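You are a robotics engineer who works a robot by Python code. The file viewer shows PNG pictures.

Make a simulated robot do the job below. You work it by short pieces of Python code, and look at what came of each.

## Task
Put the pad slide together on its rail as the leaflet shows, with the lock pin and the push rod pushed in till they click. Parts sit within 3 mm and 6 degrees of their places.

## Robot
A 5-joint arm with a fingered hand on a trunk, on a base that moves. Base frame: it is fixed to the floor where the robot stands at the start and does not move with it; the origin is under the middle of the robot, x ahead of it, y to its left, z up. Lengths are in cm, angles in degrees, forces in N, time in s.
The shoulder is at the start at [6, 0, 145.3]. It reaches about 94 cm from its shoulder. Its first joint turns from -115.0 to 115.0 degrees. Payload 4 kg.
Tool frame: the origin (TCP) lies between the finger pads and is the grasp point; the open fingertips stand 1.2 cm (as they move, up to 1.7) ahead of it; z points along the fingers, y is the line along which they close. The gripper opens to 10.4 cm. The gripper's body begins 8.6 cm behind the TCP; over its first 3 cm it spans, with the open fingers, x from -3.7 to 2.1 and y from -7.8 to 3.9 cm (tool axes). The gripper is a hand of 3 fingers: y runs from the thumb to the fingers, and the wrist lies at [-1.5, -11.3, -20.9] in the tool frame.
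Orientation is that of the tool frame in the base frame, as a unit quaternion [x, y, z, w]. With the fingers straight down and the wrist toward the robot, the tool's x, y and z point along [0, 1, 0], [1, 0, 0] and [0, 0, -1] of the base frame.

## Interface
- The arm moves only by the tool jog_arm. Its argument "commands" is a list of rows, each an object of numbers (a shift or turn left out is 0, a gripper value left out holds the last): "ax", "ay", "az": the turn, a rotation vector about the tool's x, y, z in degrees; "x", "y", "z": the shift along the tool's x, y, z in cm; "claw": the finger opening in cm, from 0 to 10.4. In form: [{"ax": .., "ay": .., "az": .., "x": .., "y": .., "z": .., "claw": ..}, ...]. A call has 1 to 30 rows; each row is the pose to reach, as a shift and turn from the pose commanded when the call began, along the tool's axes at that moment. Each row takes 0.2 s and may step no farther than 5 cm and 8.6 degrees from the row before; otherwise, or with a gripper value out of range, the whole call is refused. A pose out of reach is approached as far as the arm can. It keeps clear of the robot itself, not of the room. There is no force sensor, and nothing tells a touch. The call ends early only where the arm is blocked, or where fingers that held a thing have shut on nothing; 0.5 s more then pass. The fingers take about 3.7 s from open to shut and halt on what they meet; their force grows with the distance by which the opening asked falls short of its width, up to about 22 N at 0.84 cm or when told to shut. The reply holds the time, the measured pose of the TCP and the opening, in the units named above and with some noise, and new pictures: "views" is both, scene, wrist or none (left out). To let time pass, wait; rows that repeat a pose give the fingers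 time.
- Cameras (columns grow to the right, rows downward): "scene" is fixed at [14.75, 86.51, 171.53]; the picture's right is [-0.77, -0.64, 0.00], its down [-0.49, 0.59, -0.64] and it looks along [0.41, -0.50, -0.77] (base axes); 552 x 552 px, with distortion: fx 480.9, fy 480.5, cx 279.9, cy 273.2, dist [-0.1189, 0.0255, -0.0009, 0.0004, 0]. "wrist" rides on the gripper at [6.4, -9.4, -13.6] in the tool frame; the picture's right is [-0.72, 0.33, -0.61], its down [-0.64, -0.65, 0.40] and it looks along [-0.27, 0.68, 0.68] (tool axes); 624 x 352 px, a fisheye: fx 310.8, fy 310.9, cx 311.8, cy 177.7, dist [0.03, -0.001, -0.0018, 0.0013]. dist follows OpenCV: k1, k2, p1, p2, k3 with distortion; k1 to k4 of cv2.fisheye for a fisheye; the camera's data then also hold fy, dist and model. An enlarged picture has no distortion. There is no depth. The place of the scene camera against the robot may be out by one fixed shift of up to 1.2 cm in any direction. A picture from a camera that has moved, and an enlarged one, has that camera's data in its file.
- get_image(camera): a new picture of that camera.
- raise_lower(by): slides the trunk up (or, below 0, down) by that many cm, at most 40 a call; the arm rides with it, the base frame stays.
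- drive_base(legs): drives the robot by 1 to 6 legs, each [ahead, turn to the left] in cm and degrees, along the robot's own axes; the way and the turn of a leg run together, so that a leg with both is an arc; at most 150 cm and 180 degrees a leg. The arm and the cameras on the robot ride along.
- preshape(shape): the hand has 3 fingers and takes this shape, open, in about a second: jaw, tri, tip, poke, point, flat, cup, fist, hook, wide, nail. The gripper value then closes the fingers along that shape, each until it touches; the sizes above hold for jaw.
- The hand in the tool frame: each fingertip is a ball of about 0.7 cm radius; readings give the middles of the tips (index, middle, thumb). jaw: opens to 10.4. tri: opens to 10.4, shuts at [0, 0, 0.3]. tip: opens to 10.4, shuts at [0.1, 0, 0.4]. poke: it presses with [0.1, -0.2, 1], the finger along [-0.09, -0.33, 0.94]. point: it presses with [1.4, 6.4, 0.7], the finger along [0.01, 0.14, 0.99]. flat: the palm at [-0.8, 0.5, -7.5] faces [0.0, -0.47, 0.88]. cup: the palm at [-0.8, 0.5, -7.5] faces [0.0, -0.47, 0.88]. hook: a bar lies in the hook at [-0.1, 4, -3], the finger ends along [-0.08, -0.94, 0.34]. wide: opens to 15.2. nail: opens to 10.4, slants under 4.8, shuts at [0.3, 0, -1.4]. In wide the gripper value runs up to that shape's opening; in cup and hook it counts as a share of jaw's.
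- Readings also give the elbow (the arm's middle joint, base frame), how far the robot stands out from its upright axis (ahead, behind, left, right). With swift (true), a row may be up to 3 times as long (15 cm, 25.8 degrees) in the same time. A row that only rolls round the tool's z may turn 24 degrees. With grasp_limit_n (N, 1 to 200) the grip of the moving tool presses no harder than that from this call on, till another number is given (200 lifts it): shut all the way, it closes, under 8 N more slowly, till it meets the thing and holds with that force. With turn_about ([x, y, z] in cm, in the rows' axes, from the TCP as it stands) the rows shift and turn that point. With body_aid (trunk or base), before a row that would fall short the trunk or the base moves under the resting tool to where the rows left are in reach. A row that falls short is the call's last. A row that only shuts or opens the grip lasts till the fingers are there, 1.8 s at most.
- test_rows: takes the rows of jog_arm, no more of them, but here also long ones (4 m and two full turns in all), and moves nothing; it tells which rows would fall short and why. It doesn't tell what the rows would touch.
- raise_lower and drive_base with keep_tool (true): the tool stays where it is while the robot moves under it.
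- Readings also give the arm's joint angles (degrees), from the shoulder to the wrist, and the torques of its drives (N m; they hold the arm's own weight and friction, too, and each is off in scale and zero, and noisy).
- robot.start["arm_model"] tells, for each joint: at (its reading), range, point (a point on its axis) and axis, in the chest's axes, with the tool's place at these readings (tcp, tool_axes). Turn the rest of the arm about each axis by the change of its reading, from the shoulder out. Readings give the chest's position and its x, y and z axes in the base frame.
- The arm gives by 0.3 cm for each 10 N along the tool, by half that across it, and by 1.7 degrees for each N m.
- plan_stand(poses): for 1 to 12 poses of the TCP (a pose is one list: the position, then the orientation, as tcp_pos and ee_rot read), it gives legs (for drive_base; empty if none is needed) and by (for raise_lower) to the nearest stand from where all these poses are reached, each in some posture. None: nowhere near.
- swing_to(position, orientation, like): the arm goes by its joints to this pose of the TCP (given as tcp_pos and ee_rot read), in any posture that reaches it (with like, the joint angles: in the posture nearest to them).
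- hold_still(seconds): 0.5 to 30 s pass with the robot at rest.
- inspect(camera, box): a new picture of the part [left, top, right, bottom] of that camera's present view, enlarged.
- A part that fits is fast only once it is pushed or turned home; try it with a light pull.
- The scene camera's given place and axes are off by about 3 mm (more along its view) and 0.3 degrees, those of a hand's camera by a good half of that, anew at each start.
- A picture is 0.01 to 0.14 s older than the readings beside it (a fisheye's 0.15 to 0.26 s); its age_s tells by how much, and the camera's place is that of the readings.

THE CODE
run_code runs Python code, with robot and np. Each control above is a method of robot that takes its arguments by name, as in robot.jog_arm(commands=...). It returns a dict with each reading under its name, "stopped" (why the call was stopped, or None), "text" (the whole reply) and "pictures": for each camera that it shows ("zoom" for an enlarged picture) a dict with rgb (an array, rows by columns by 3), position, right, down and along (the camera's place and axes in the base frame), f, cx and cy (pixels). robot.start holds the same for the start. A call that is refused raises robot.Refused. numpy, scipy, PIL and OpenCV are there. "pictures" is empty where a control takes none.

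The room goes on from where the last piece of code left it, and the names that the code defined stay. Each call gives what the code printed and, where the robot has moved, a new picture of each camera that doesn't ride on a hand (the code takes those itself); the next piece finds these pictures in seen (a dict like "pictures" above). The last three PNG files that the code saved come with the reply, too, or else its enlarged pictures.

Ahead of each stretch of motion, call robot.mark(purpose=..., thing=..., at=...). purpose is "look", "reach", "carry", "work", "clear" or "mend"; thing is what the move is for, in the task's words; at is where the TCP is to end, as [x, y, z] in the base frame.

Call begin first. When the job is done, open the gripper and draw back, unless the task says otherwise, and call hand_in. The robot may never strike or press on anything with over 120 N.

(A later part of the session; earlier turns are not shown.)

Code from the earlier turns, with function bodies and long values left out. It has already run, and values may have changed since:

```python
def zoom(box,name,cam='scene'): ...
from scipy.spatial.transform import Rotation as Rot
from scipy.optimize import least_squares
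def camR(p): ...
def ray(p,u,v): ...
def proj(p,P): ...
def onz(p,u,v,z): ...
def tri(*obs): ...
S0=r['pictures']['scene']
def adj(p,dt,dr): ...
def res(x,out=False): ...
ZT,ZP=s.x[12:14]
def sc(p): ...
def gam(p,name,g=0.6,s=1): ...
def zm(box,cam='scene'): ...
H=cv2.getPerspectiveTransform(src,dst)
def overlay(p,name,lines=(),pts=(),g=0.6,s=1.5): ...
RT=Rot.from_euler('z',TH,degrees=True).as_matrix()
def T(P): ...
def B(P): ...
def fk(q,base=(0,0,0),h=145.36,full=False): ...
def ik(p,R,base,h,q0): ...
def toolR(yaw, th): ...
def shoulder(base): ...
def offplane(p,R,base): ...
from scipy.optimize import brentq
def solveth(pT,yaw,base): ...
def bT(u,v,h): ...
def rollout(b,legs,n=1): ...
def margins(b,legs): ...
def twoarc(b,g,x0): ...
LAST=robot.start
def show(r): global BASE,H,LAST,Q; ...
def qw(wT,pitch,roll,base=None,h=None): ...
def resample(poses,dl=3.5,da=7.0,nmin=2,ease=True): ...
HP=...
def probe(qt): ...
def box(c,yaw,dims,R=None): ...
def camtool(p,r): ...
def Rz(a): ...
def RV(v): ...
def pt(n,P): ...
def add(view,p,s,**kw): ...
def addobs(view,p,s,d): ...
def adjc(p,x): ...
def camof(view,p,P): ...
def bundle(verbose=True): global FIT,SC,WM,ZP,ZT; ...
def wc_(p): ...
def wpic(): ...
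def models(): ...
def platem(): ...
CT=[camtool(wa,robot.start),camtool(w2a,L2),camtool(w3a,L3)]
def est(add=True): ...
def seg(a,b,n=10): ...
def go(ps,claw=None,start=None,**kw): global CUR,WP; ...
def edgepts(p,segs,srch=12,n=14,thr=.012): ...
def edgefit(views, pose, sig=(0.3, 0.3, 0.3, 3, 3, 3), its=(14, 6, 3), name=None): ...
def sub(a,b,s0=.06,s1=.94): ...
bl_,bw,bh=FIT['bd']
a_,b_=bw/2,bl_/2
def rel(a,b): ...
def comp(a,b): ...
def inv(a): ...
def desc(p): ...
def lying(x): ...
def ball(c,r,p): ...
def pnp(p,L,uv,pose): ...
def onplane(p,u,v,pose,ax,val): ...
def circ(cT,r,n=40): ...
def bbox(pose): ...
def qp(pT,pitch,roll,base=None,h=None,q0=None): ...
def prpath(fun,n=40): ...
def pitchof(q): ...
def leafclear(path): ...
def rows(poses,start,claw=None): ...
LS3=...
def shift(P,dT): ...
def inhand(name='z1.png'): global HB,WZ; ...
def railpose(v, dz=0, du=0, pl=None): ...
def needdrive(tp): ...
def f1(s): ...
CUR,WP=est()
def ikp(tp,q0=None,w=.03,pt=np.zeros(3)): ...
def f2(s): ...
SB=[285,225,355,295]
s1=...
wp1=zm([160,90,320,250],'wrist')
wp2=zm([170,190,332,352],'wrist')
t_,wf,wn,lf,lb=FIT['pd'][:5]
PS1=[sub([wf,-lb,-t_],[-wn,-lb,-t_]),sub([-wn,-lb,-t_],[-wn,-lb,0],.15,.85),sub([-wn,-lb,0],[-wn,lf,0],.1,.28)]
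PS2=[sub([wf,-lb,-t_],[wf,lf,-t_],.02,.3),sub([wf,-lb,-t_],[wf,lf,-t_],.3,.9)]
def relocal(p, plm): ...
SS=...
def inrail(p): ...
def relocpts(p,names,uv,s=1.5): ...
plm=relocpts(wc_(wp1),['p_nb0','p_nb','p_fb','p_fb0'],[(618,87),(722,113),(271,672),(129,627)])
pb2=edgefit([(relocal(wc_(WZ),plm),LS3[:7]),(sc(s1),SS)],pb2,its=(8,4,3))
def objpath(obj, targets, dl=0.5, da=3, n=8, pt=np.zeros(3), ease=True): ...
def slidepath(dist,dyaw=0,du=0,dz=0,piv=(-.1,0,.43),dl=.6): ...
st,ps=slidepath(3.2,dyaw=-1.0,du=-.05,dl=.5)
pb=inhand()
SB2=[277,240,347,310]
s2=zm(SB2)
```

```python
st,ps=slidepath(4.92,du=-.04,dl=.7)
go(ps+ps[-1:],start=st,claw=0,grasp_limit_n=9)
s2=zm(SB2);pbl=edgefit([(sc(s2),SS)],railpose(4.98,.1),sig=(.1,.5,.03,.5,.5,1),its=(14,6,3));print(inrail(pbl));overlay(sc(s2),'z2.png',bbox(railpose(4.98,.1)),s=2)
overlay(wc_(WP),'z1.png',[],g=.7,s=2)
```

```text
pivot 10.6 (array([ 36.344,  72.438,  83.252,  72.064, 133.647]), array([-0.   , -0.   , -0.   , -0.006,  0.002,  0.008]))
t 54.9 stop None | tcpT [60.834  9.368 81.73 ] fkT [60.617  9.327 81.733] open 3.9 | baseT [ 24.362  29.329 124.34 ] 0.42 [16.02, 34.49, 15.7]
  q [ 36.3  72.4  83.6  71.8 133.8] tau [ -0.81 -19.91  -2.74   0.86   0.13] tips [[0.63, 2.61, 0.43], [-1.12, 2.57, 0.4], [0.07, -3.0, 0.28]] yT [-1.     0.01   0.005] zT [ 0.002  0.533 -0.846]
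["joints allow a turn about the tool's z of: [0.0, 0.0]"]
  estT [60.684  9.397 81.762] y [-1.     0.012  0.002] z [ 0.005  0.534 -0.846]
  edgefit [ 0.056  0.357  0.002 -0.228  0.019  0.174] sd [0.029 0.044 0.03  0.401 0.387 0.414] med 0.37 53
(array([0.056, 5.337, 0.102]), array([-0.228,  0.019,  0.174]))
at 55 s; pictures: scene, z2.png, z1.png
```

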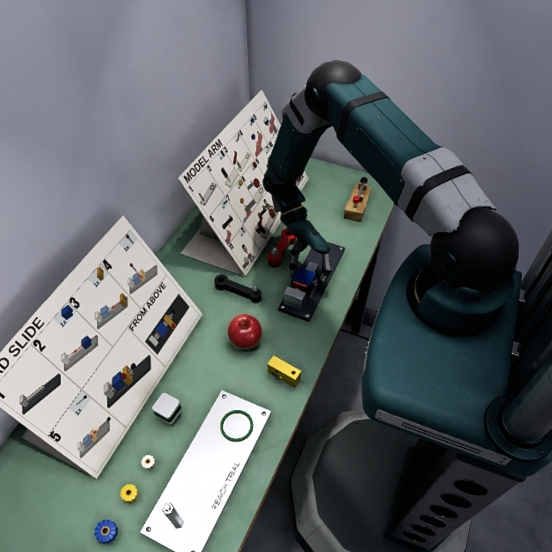

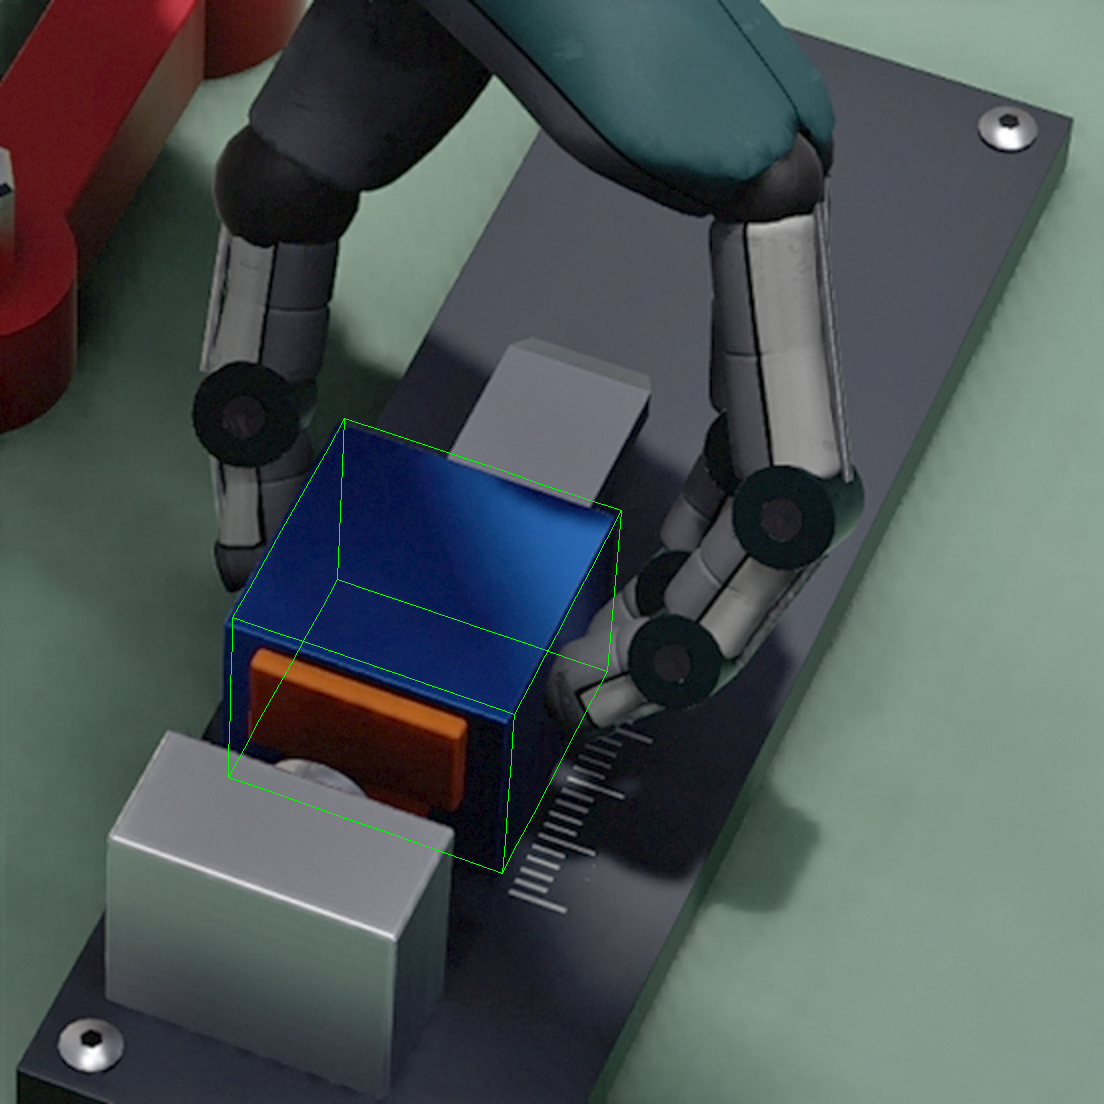

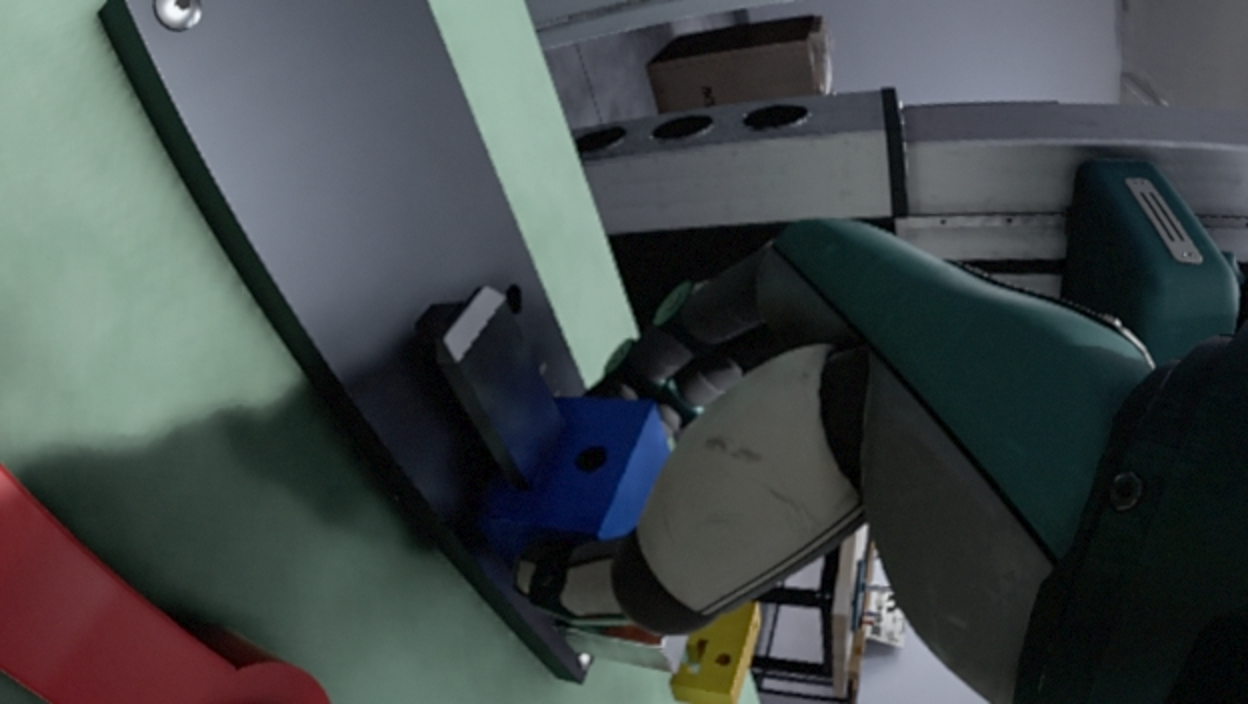

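```python
st,ps=slidepath(-.27,dl=.15)
go(ps+ps[-1:],start=st)
robot.mark(purpose='clear',thing='blue pad carriage',at=[float(a) for a in CUR[0]+[0,0,17]])
go([CUR],claw=6.6)
r=robot.raise_lower(by=17);show(r);CUR,WP=est()
s2=zm(SB2);pbl=edgefit([(sc(s2),SS)],railpose(4.98,.1),sig=(.1,.5,.03,.5,.5,1),its=(14,6,3));print(inrail(pbl));overlay(sc(s2),'z2.png',bbox(railpose(4.98,.1)),s=2)
s3=zm([215,300,315,400]);AP=T(onz(sc(S0),244.5,331.5,ZT+3.4));print(AP)
overlay(sc(s3),'z3.png',[ball(B(AP),3.7,sc(s3))]+box([*FIT['ye'][:2],ZT],FIT['ye'][2],FIT['yd'][:3]),s=1.5)
```

```text
pivot -0.6 (array([ 36.71 ,  72.796,  82.794,  72.542, 133.179]), array([-0.   , -0.   , -0.   , -0.006,  0.002,  0.009]))
t 55.6 stop None | tcpT [60.709  8.946 81.73 ] fkT [60.688  9.019 81.771] open 3.89 | baseT [ 24.381  29.323 124.34 ] 0.43 [16.02, 34.49, 15.7]
  q [ 36.7  72.9  82.5  72.9 133.3] tau [  0.36 -21.01  -3.42   0.66   0.18] tips [[0.63, 2.61, 0.43], [-1.12, 2.57, 0.4], [0.07, -3.0, 0.28]] yT [-1.     0.012  0.01 ] zT [-0.001  0.544 -0.839]
["joints allow a turn about the tool's z of: [0.0, 0.0]"]
  estT [60.737  9.137 81.66 ] y [-1.     0.011  0.008] z [-0.001  0.543 -0.84 ]
t 56.8 stop None | tcpT [60.723  8.921 81.74 ] fkT [60.703  9.009 81.743] open 6.75 | baseT [ 24.377  29.345 124.34 ] 0.42 [16.02, 34.49, 15.7]
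  q [ 36.7  72.9  82.5  72.8 133.4] tau [  0.24 -20.25  -3.23   0.85   0.22] tips [[0.6, 3.98, 0.45], [-1.1, 3.96, 0.34], [0.03, -4.03, 0.29]] yT [-1.     0.015  0.006] zT [ 0.003  0.542 -0.84 ]
["joints allow a turn about the tool's z of: [0.0, 0.0]"]
  estT [60.607  9.164 81.654] y [-1.     0.014  0.007] z [ 0.001  0.542 -0.841]
t 59.3 stop None | tcpT [60.69   9.179 98.64 ] fkT [60.793  9.03  98.623] open 6.75 | baseT [ 24.429  29.31  141.22 ] 0.43 [16.02, 34.49, 15.7]
  q [ 36.6  72.9  82.5  72.8 133.4] tau [  0.31 -20.8   -2.6    0.77   0.14] tips [[0.6, 3.98, 0.45], [-1.1, 3.96, 0.34], [0.03, -4.03, 0.29]] yT [-1.     0.015  0.008] zT [ 0.001  0.541 -0.841]
  edgefit [ 0.07  -0.067  0.006 -0.371 -0.156 -0.246] sd [0.024 0.034 0.03  0.301 0.329 0.342] med 0.25 68
(array([0.07 , 4.913, 0.106]), array([-0.371, -0.156, -0.246]))
[67.317 29.008 81.427]
at 59 s; pictures: scene, z2.png, z3.png
```

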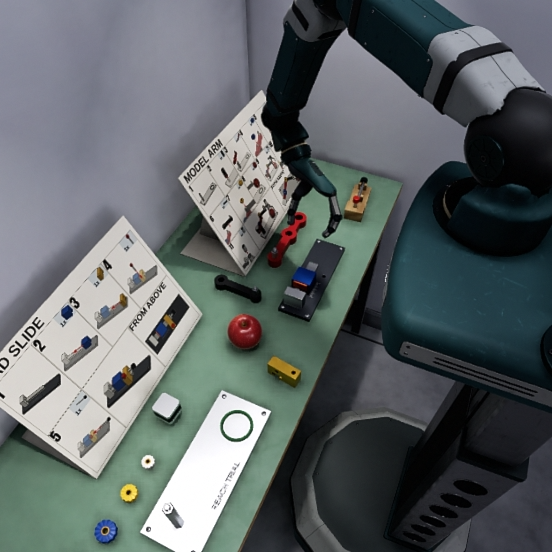

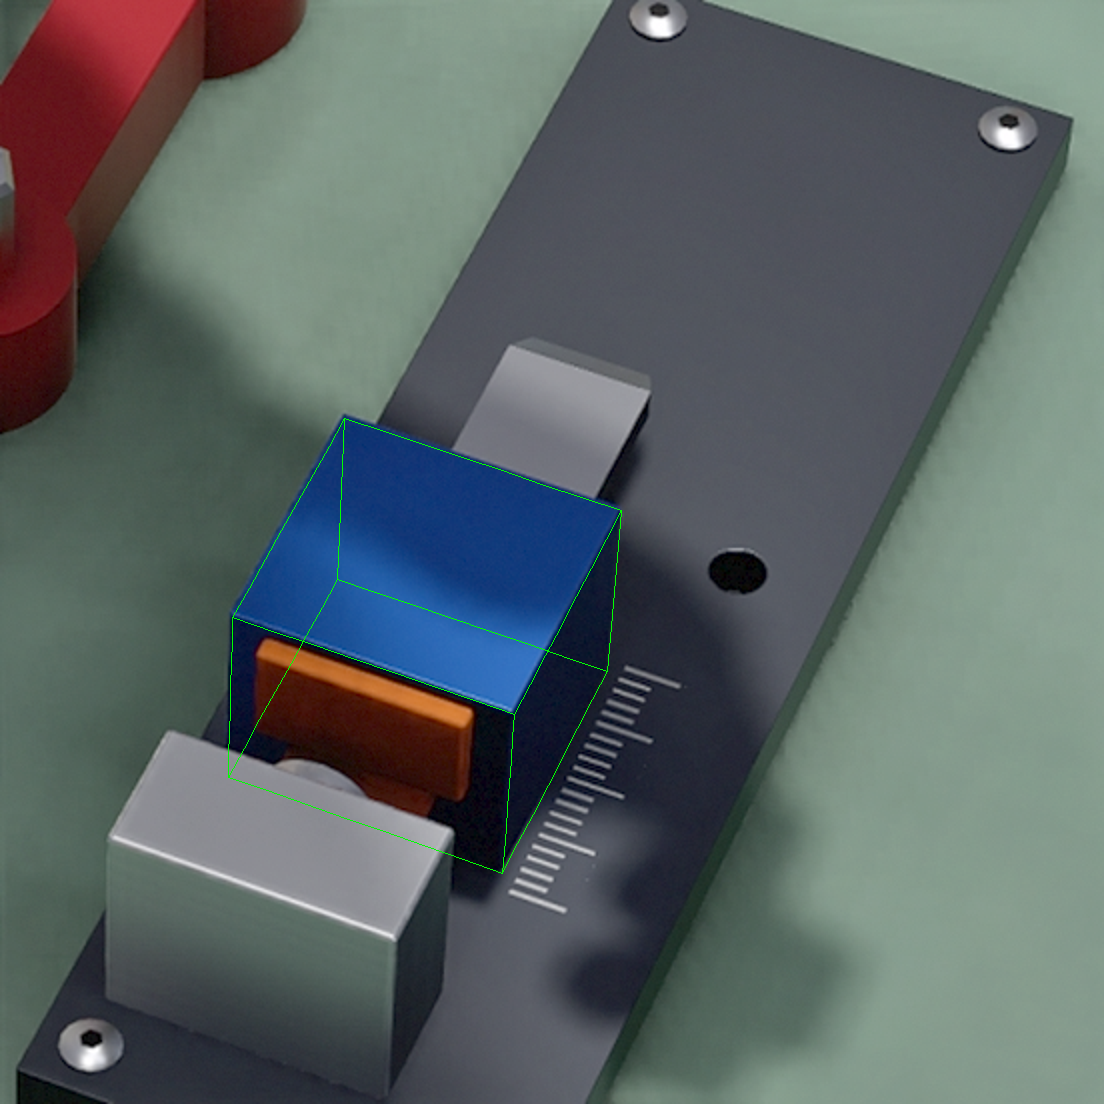

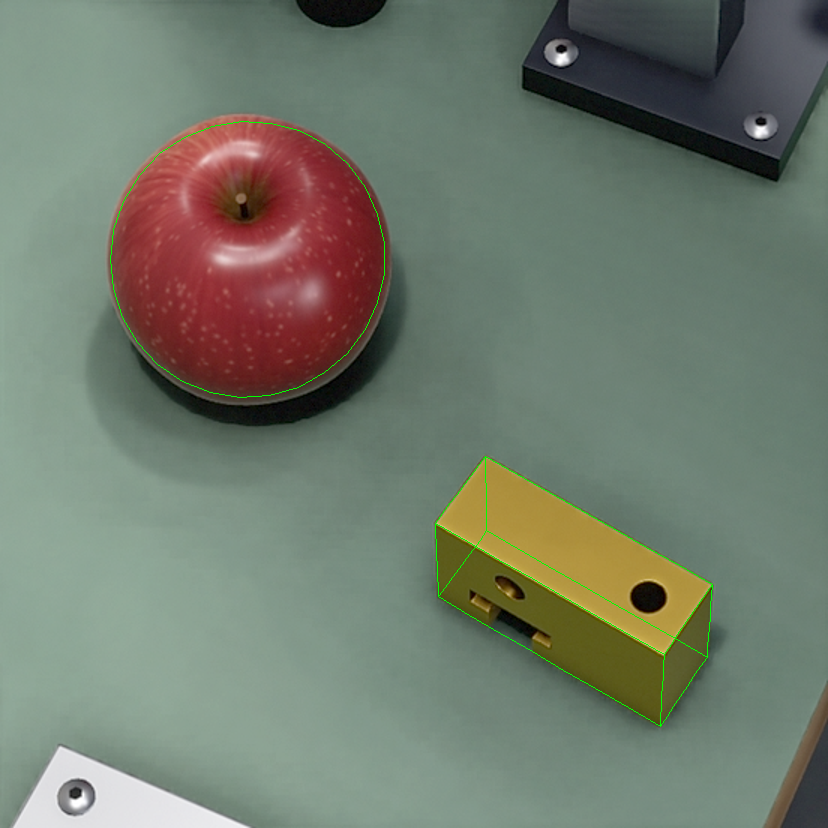

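```python
yl,yw,yh,yo=FIT['yd'];ya,yb=yl/2,yw/2
py0=(B([*FIT['ye'][:2],ZT]),RT@Rz(FIT['ye'][2]))
def ygrasp(py,dz=0):
    x=T(py[1][:,0]);yaw=np.degrees(np.arctan2(x[1],x[0]));c=T(py[0]+py[1]@[0,0,2.2+dz]);R=toolR(yaw,solveth(c,yaw,BASE));p=B(c)-R@[-.24,-.1,.42];R=toolR(yaw,solveth(T(p),yaw,BASE));return p,R
g=ygrasp(py0);print(desc(g),ikp(g,[-5,90,120,-70,20]))
g1=ygrasp(py0,4.2);qe,e=ikp(g1,[-5,90,120,-70,20]);print(qe,e)
a0=T(fk(Q,BASE,H)[0]);a1=T(g1[0]);Qs=Q.copy()
def f3(s):
    k=min(s/.85,1);k=k*.5+.5*np.sin(k*np.pi/2);p=a0+(a1-a0)*k;p[2]=a0[2]+(a1[2]-a0[2])*s**2.5;return p,pitchof(Qs)+(pitchof(qe)-pitchof(Qs))*k,Qs[4]+(qe[4]-Qs[4])*k
path=prpath(f3);ps=resample(path,2.5,8);print(len(ps),leafclear(path))
print('apple',min(np.linalg.norm(T(p+HP@R.T)-AP,axis=1).min() for p,R in path+[g])-3.9)
tr=robot.test_rows(commands=rows(ps+[g],path[0]))['text'];print(tr)
if tr.startswith('every'):
    robot.mark(purpose='reach',thing='yellow end block',at=[float(a) for a in g[0]])
    go(ps+ps[-1:],8.5,start=path[0])
    overlay(wc_(WP),'z1.png',box([*FIT['ye'][:2],ZT],FIT['ye'][2],FIT['yd'][:3]),g=.7,s=2)
    s3=zm([225,300,325,400]);gam(s3,'z2.png',.7,1.5)
```

```text
(array([55.741, 34.05 , 80.684]), array([-131.179, -112.15 ,  -12.333])) (array([ -4.535, 101.196, 117.489, -76.993,  17.499]), array([ 0.   , -0.   , -0.   ,  0.012,  0.004,  0.009]))
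[ -4.536  94.973 125.485 -78.766  17.5  ] [ 0.    -0.    -0.     0.012  0.005  0.009]
  qmin [ -4.538  56.39   82.5   -79.878  17.5  ] qmax [ 36.6    94.973 140.284  72.8   133.4  ]
26 (np.float64(14.372875741264416), np.float64(83.80297031996113))
apple 1.4410125715425308
every row is in reach
fingertips at the last pose, as now bent (base frame): [[48.8, 48.6, 80.4], [49.0, 46.9, 80.1], [40.8, 47.1, 80.4]]
t 65.2 stop None | tcpT [55.722 34.031 84.8  ] fkT [55.766 33.963 84.785] open 8.58 | baseT [ 24.425  29.332 141.22 ] 0.43 [16.02, 34.49, 15.7]
  q [ -4.3  95.1 125.3 -78.7  17.4] tau [ -0.19 -13.45   3.63  -0.84   0.09] tips [[0.61, 4.86, 0.46], [-1.15, 4.87, 0.4], [-0.01, -5.1, 0.31]] yT [ 0.988 -0.157  0.   ] zT [ 0.029  0.182 -0.983]
["joints allow a turn about the tool's z of: [0.0, 0.0]"]
  estT [55.551 34.125 84.899] y [ 0.988 -0.157 -0.001] z [ 0.028  0.184 -0.983]
at 65 s; pictures: scene, z1.png, z2.png
```

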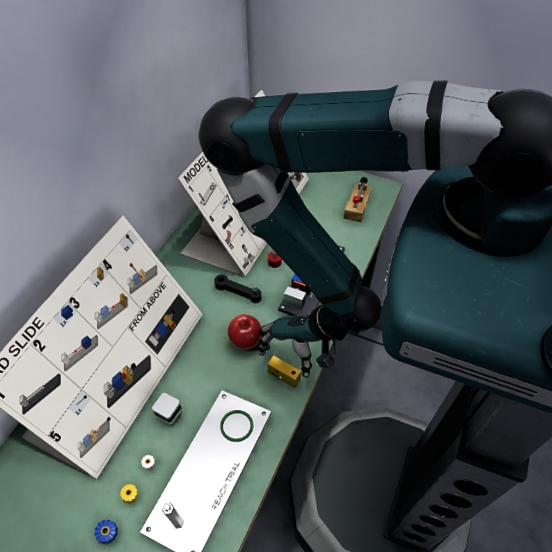

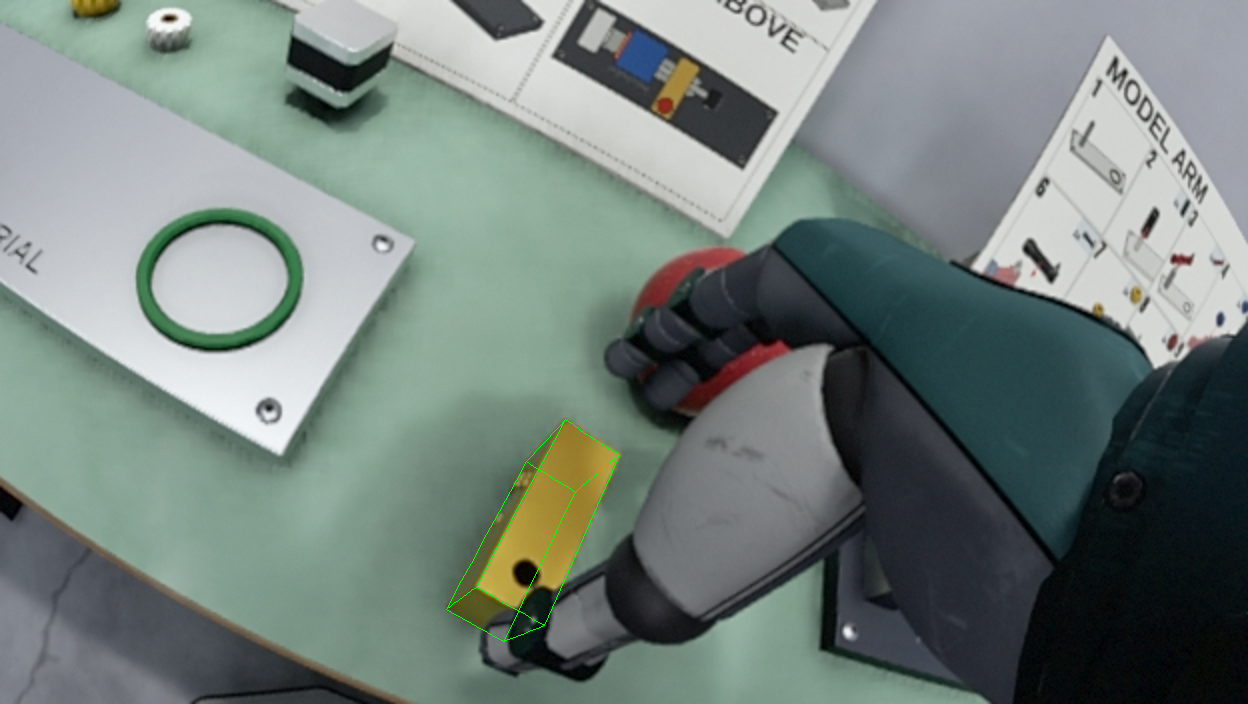

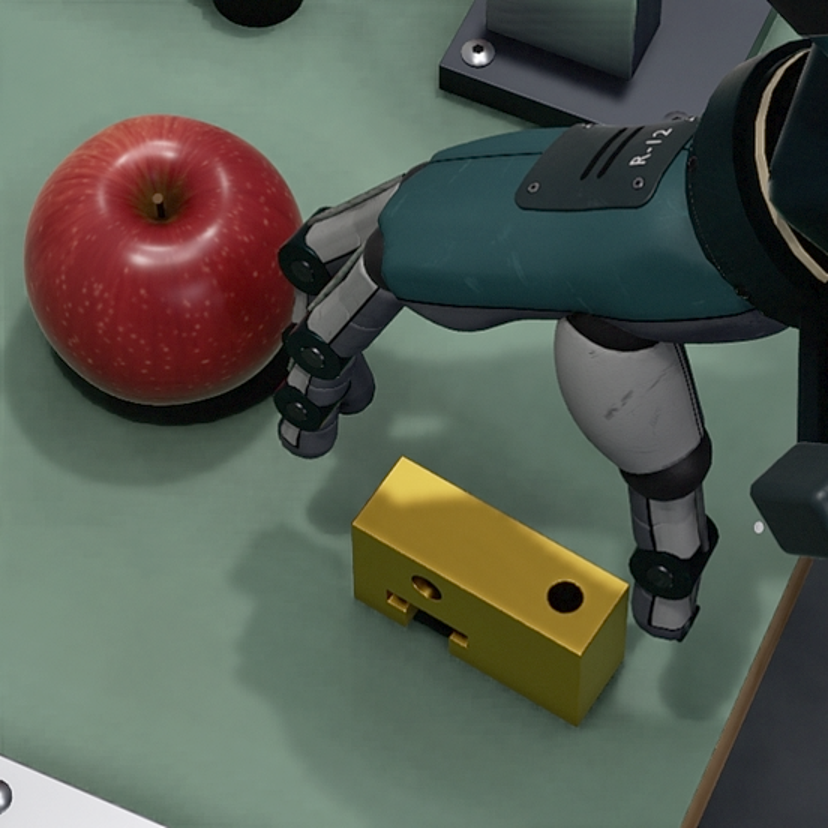

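```python
print(np.mean([c[0] for c in CT],0),len(CT))
YS=[sub([-ya,yb,yh],[ya,yb,yh]),sub([ya,yb,yh],[ya,-yb,yh]),sub([ya,-yb,yh],[-ya,-yb,yh],.04,.75),sub([-ya,yb,yh],[-ya,-yb,yh],.06,.5),sub([-ya,yb,yh],[-ya,yb,0]),sub([-ya,yb,0],[ya,yb,0],.03,.5),sub([-ya,yb,0],[-ya,-yb,0],.05,.4),sub([ya,yb,yh],[ya,yb,0])]
wy=zm([212,200,352,340],'wrist');py=edgefit([(wc_(wy),YS)],py0,name=['z1.png']);print(desc(py),desc(py0))
wt=zm([225,150,415,340],'wrist');tipsB=lambda:[CUR[0]+CUR[1]@np.array(t_) for t_ in LAST['fingertips']]
overlay(wc_(wt),'z2.png',[ball(c,.75,wc_(wt)) for c in tipsB()],s=2)
overlay(sc(s3),'z3.png',[ball(c+py0[0]-py[0],.75,sc(s3)) for c in tipsB()],s=2)
```

```text
[  6.366  -9.363 -13.593] 21
  edgefit [-0.061  0.045  0.142  0.408  0.252 -0.16 ] sd [0.012 0.007 0.025 0.138 0.111 0.088] med 0.33 112
(array([55.565, 33.962, 78.169]), array([ 0.427,  0.22 , -9.103])) (array([55.618, 33.908, 78.027]), array([ 0.   ,  0.   , -8.943]))
at 65 s; pictures: z1.png, z2.png, z3.png
```

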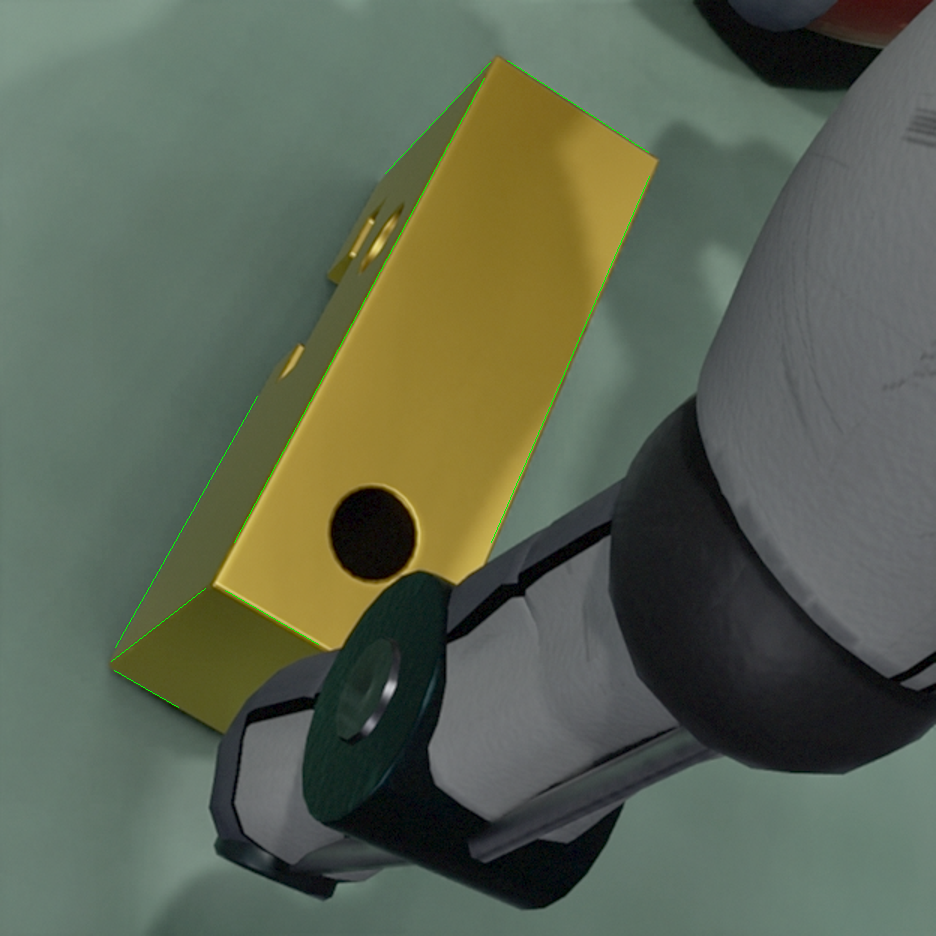

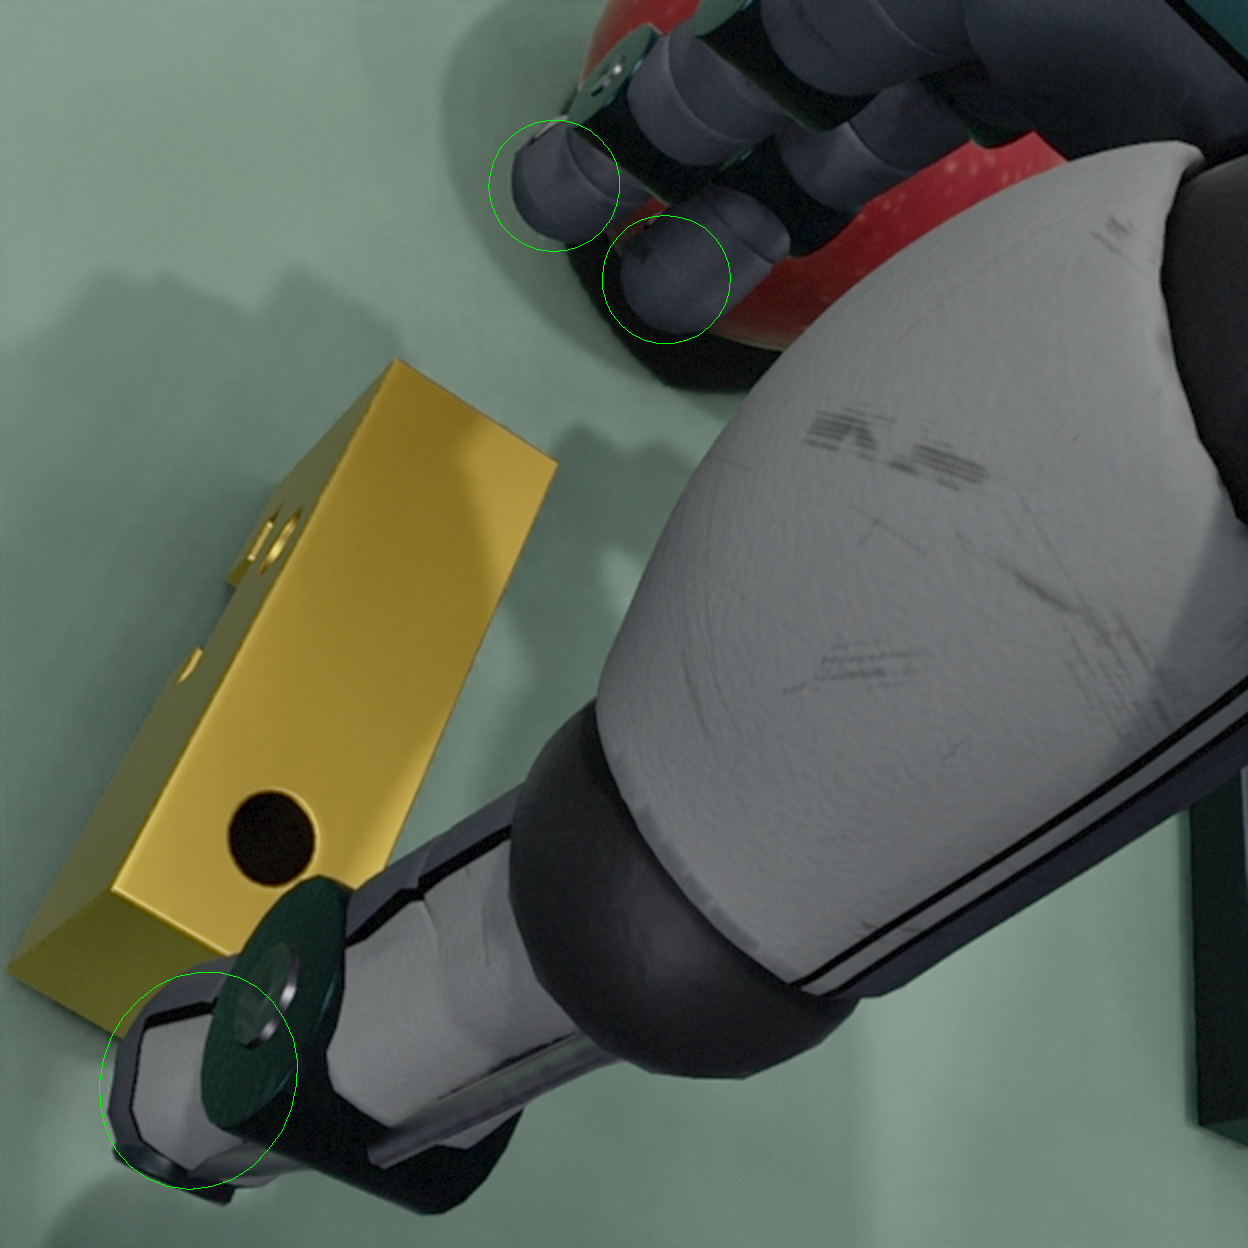

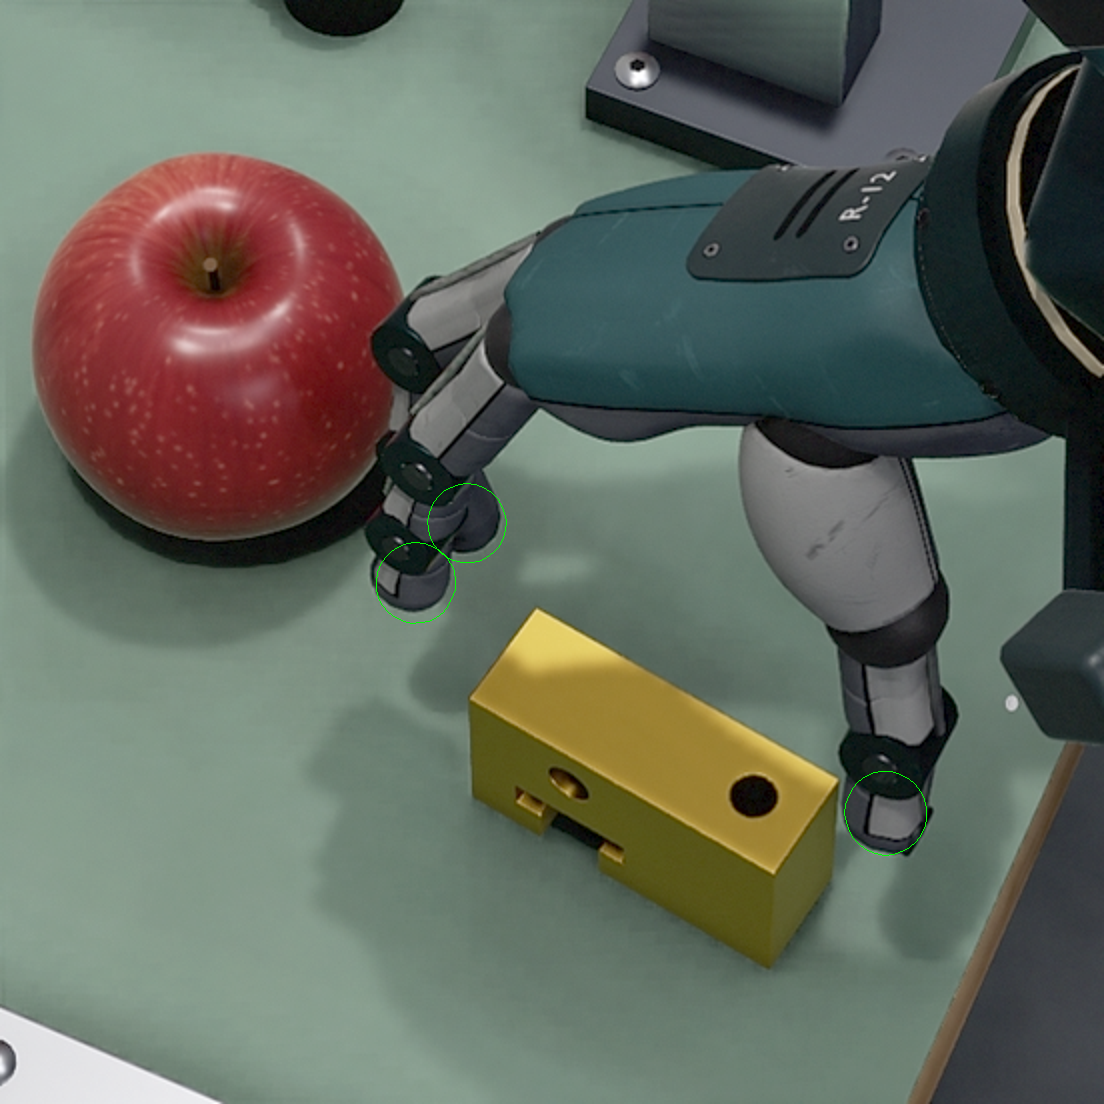

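```python
g=ygrasp((py[0],py0[1]));g=(g[0]+g[1]@[.05,0,0],g[1]);print(T(g[0]-CUR[0]))
ps=resample(seg(CUR,g),1.2);go(ps+ps[-1:])
YB=[225,160,375,310]
wy=zm(YB,'wrist');py=edgefit([(wc_(wy),YS)],py);print('tips in block',[py[1].T@(c-py[0]) for c in tipsB()]);gam(wy,'z1.png',.7,1.2)
tb=np.array([py[1].T@(c-py[0]) for c in tipsB()])
if abs(tb[:2,1].mean()-.05)<.13:
    go([CUR]*7,claw=0,grasp_limit_n=200)
    wy=zm(YB,'wrist');py=edgefit([(wc_(wy),YS)],py,name=['z2.png']);print('tips in block',[py[1].T@(c-py[0]) for c in tipsB()])
    gam(zm([245,330,320,405]),'z3.png',.7,1.5)
```

```text
[ 0.145  0.027 -4.064]
t 66.5 stop None | tcpT [55.875 34.176 80.68 ] fkT [55.922 34.068 80.701] open 8.58 | baseT [ 24.422  29.323 141.22 ] 0.43 [16.02, 34.49, 15.7]
  q [ -4.5 101.  117.4 -76.7  17.6] tau [  0.47 -13.09   3.25  -0.75   0.04] tips [[0.61, 4.86, 0.46], [-1.15, 4.87, 0.4], [-0.01, -5.1, 0.31]] yT [ 0.988 -0.157  0.002] zT [ 0.031  0.186 -0.982]
["joints allow a turn about the tool's z of: [0.0, 0.0]"]
  estT [55.69  34.264 80.745] y [ 0.988 -0.157 -0.001] z [ 0.029  0.185 -0.982]
  edgefit [-0.068  0.001 -0.096 -0.144 -0.05  -0.009] sd [0.011 0.006 0.017 0.129 0.094 0.083] med 0.28 101
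tips in block [array([4.995, 1.021, 2.345]), array([ 5.009, -0.72 ,  2.082]), array([-4.964,  0.367,  2.349])]
t 69.1 stop None | tcpT [55.887 34.183 80.69 ] fkT [55.931 34.065 80.701] open 6.25 | baseT [ 24.432  29.32  141.22 ] 0.43 [16.02, 34.49, 15.7]
  q [ -4.5 101.  117.4 -76.7  17.6] tau [  0.15 -13.1    3.72  -0.69   0.05] tips [[0.62, 3.73, 0.45], [-1.12, 3.77, 0.4], [0.04, -4.07, 0.3]] yT [ 0.988 -0.157  0.002] zT [ 0.031  0.186 -0.982]
["joints allow a turn about the tool's z of: [0.0, 0.0]"]
  estT [55.704 34.262 80.755] y [ 0.988 -0.157 -0.   ] z [ 0.029  0.186 -0.982]
  edgefit [ 0.045  0.012  0.045  0.003 -0.055 -0.315] sd [0.014 0.007 0.02  0.131 0.135 0.089] med 0.44 90
tips in block [array([3.831, 1.036, 2.317]), array([ 3.884, -0.683,  2.047]), array([-3.964,  0.383,  2.338])]
at 69 s; pictures: scene, z1.png, z2.png, z3.png
```

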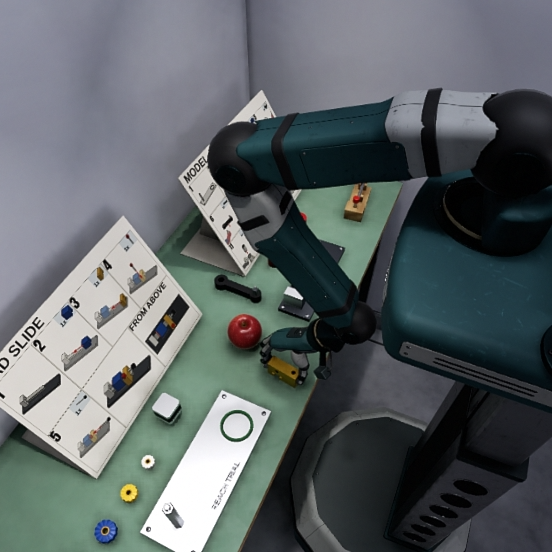

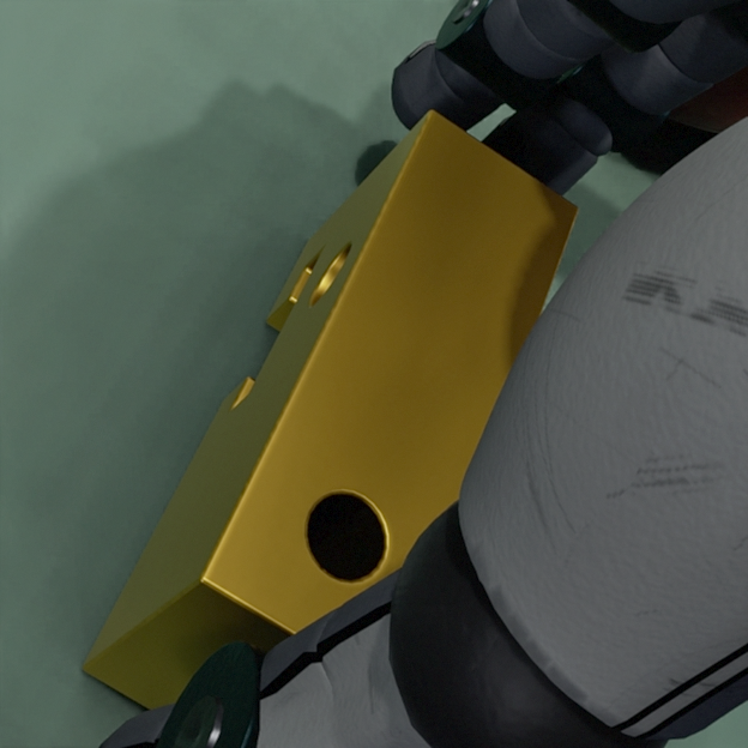

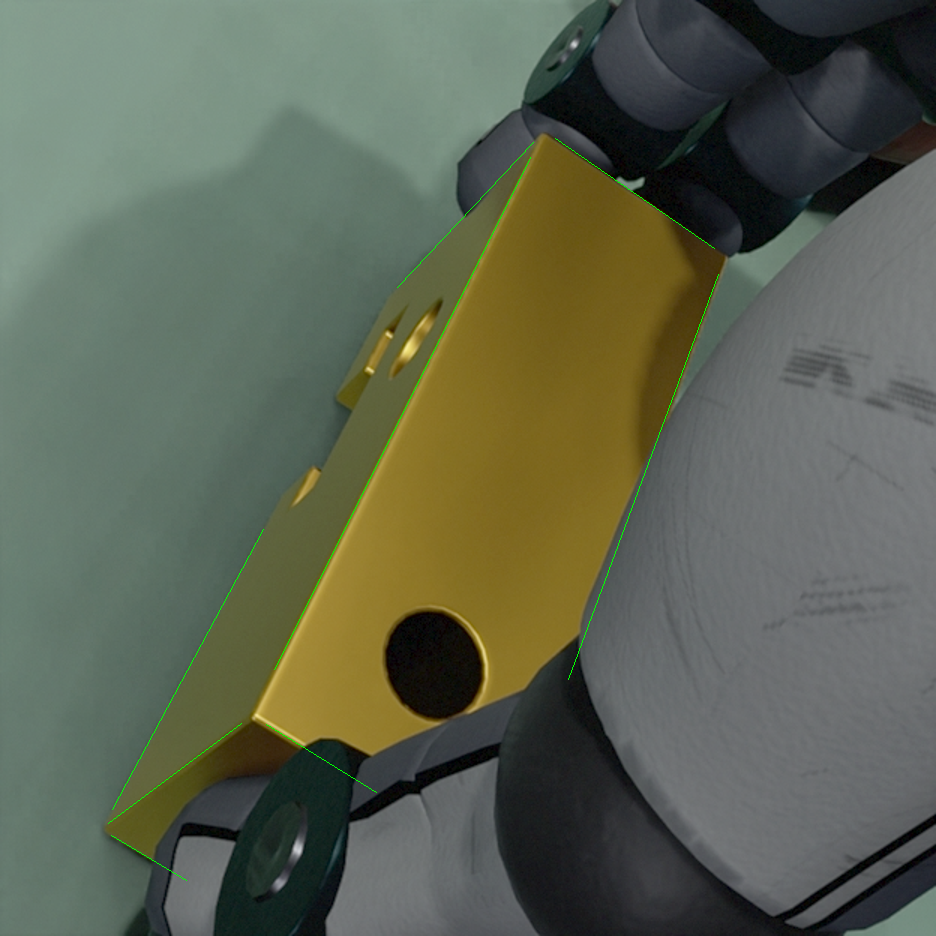

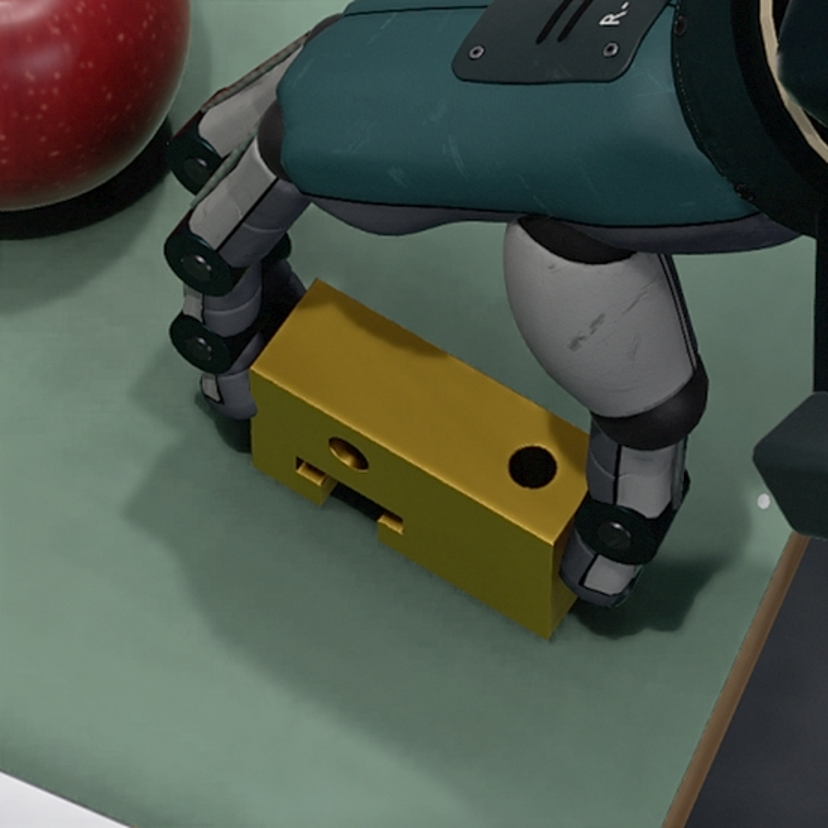

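```python
YS=[sub([-ya,yb,yh],[ya,yb,yh]),sub([ya,yb,yh],[ya,-yb,yh]),sub([ya,-yb,yh],[-ya,-yb,yh],.03,.35),sub([-ya,yb,yh],[-ya,-yb,yh],.05,.2),sub([-ya,yb,yh],[-ya,yb,0]),sub([-ya,yb,0],[ya,yb,0],.03,.5),sub([-ya,yb,0],[-ya,-yb,0],.04,.22),sub([ya,yb,yh],[ya,yb,0])]
py=edgefit([(wc_(wy),YS)],py);HY=rel(CUR,py);HY0=HY
def yhand(name='z1.png'):
    global HY,WZ
    WZ=zm(YB,'wrist');p=edgefit([(wc_(WZ),YS)],comp(CUR,HY),its=(20,8,3),name=[name]);HY=rel(CUR,p);d=rel(HY0,HY);sl=d[0]+d[1]@[0,0,2.2]-[0,0,2.2];print('  slip',sl,np.degrees(Rot.from_matrix(d[1]).as_rotvec()),'pose',desc(p));return p,np.linalg.norm(sl)
def ybox(pose):
    V=np.array([[sx*ya,sy*yb,z] for z in(0,yh) for sx,sy in((1,1),(1,-1),(-1,-1),(-1,1))])@pose[1].T+pose[0]
    return [np.linspace(V[i],V[j],8) for i,j in((0,1),(1,2),(2,3),(3,0),(4,5),(5,6),(6,7),(7,4),(0,4),(1,5),(2,6),(3,7))]
YU=-FIT['pd'][5]+(ya-yo);print('YU',YU,a_-ya)
robot.mark(purpose='carry',thing='yellow end block',at=[float(a) for a in comp(railpose(-4,.12,YU),inv(HY))[0]])
go([shift(CUR,[0,0,z]) for z in(.25,.6,1.,1.2)]);py,sl=yhand()
if sl<.12:
    a0=T(fk(Q,BASE,H)[0]);a1=np.array([59.5,-1.5,86.8]);Qs=Q.copy()
    def f4(s):
        k=np.clip((s-.08)/.92,0,1);k2=k*k*(2-k)*.6+.4*k
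        p=a0+(a1-a0)*k2;p[2]=a0[2]+(89.2-a0[2])*np.sin(min(s/.5,1)*np.pi/2)-(89.2-a1[2])*np.clip((s-.8)/.2,0,1)**2;return p,pitchof(Qs)+(90-pitchof(Qs))*k2,Qs[4]+(72-Qs[4])*k2
    path=prpath(f4);ps=resample(path,2.1,4);print(len(ps),leafclear(path))
    print([(float(T(p[0])[1].round(1)),float(np.concatenate(ybox(comp(p,HY)))[:,2].min().round(1))) for p in ps])
    tr=robot.test_rows(commands=rows(ps,path[0]))['text'];print(tr)
    if tr.startswith('every'):go(ps,start=path[0]);py,sl=yhand()
```

```text
edgefit [-0.002  0.001  0.005  0.05   0.017 -0.022] sd [0.011 0.006 0.017 0.125 0.09  0.081] med 0.27 110
YU -1.1596506924359673 -1.1498267516251803
t 70.4 stop None | tcpT [55.961 33.997 82.02 ] fkT [55.938 34.01  81.984] open 6.25 | baseT [ 24.432  29.32  141.22 ] 0.43 [16.02, 34.49, 15.7]
  q [ -4.4  99.1 119.9 -77.3  17.4] tau [ -0.39 -14.06   3.8   -0.98   0.2 ] tips [[0.62, 3.73, 0.45], [-1.12, 3.77, 0.4], [0.04, -4.07, 0.3]] yT [ 0.988 -0.157  0.   ] zT [ 0.029  0.182 -0.983]
["joints allow a turn about the tool's z of: [0.0, 0.0]"]
  estT [55.73  34.188 81.923] y [ 0.988 -0.157  0.001] z [ 0.03   0.184 -0.983]
  edgefit [-0.03  -0.018 -0.005 -0.62   0.055  0.007] sd [0.011 0.007 0.018 0.128 0.091 0.082] med 0.32 108
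  slip [-0.028  0.006 -0.005] [-0.62   0.055  0.007] pose (array([55.535, 33.888, 79.286]), array([-0.408,  0.22 , -9.443]))
  qmin [ -4.401  71.938  95.952 -78.     17.4  ] qmax [ 52.303  99.1   131.752   6.861  72.   ]
32 (np.float64(12.743120053022464), np.float64(80.90311496687306))
[(34.0, 80.0), (33.7, 81.5), (32.7, 82.5), (31.7, 83.2), (30.7, 83.8), (29.7, 84.3), (28.7, 84.7), (27.6, 85.0), (26.6, 85.2), (25.6, 85.4), (24.5, 85.5), (23.4, 85.6), (22.3, 85.6), (21.2, 85.6), (20.1, 85.6), (19.0, 85.5), (17.8, 85.5), (16.6, 85.4), (15.4, 85.4), (14.2, 85.4), (12.9, 85.3), (11.6, 85.3), (10.3, 85.3), (8.9, 85.3), (7.6, 85.2), (6.1, 85.1), (4.7, 85.0), (3.2, 84.7), (1.7, 84.2), (0.2, 83.6), (-1.0, 82.9), (-1.5, 82.6)]
Traceback (most recent call last):
  File "code44", line 19, in <module>
    tr=robot.test_rows(commands=rows(ps,path[0]))['text'];print(tr)
       ~~~~~~~~~~~~~~~^^^^^^^^^^^^^^^^^^^^^^^^^^^
Refused: the rows must be a list of 1 to 30 entries
at 70 s; pictures: scene, z1.png
```

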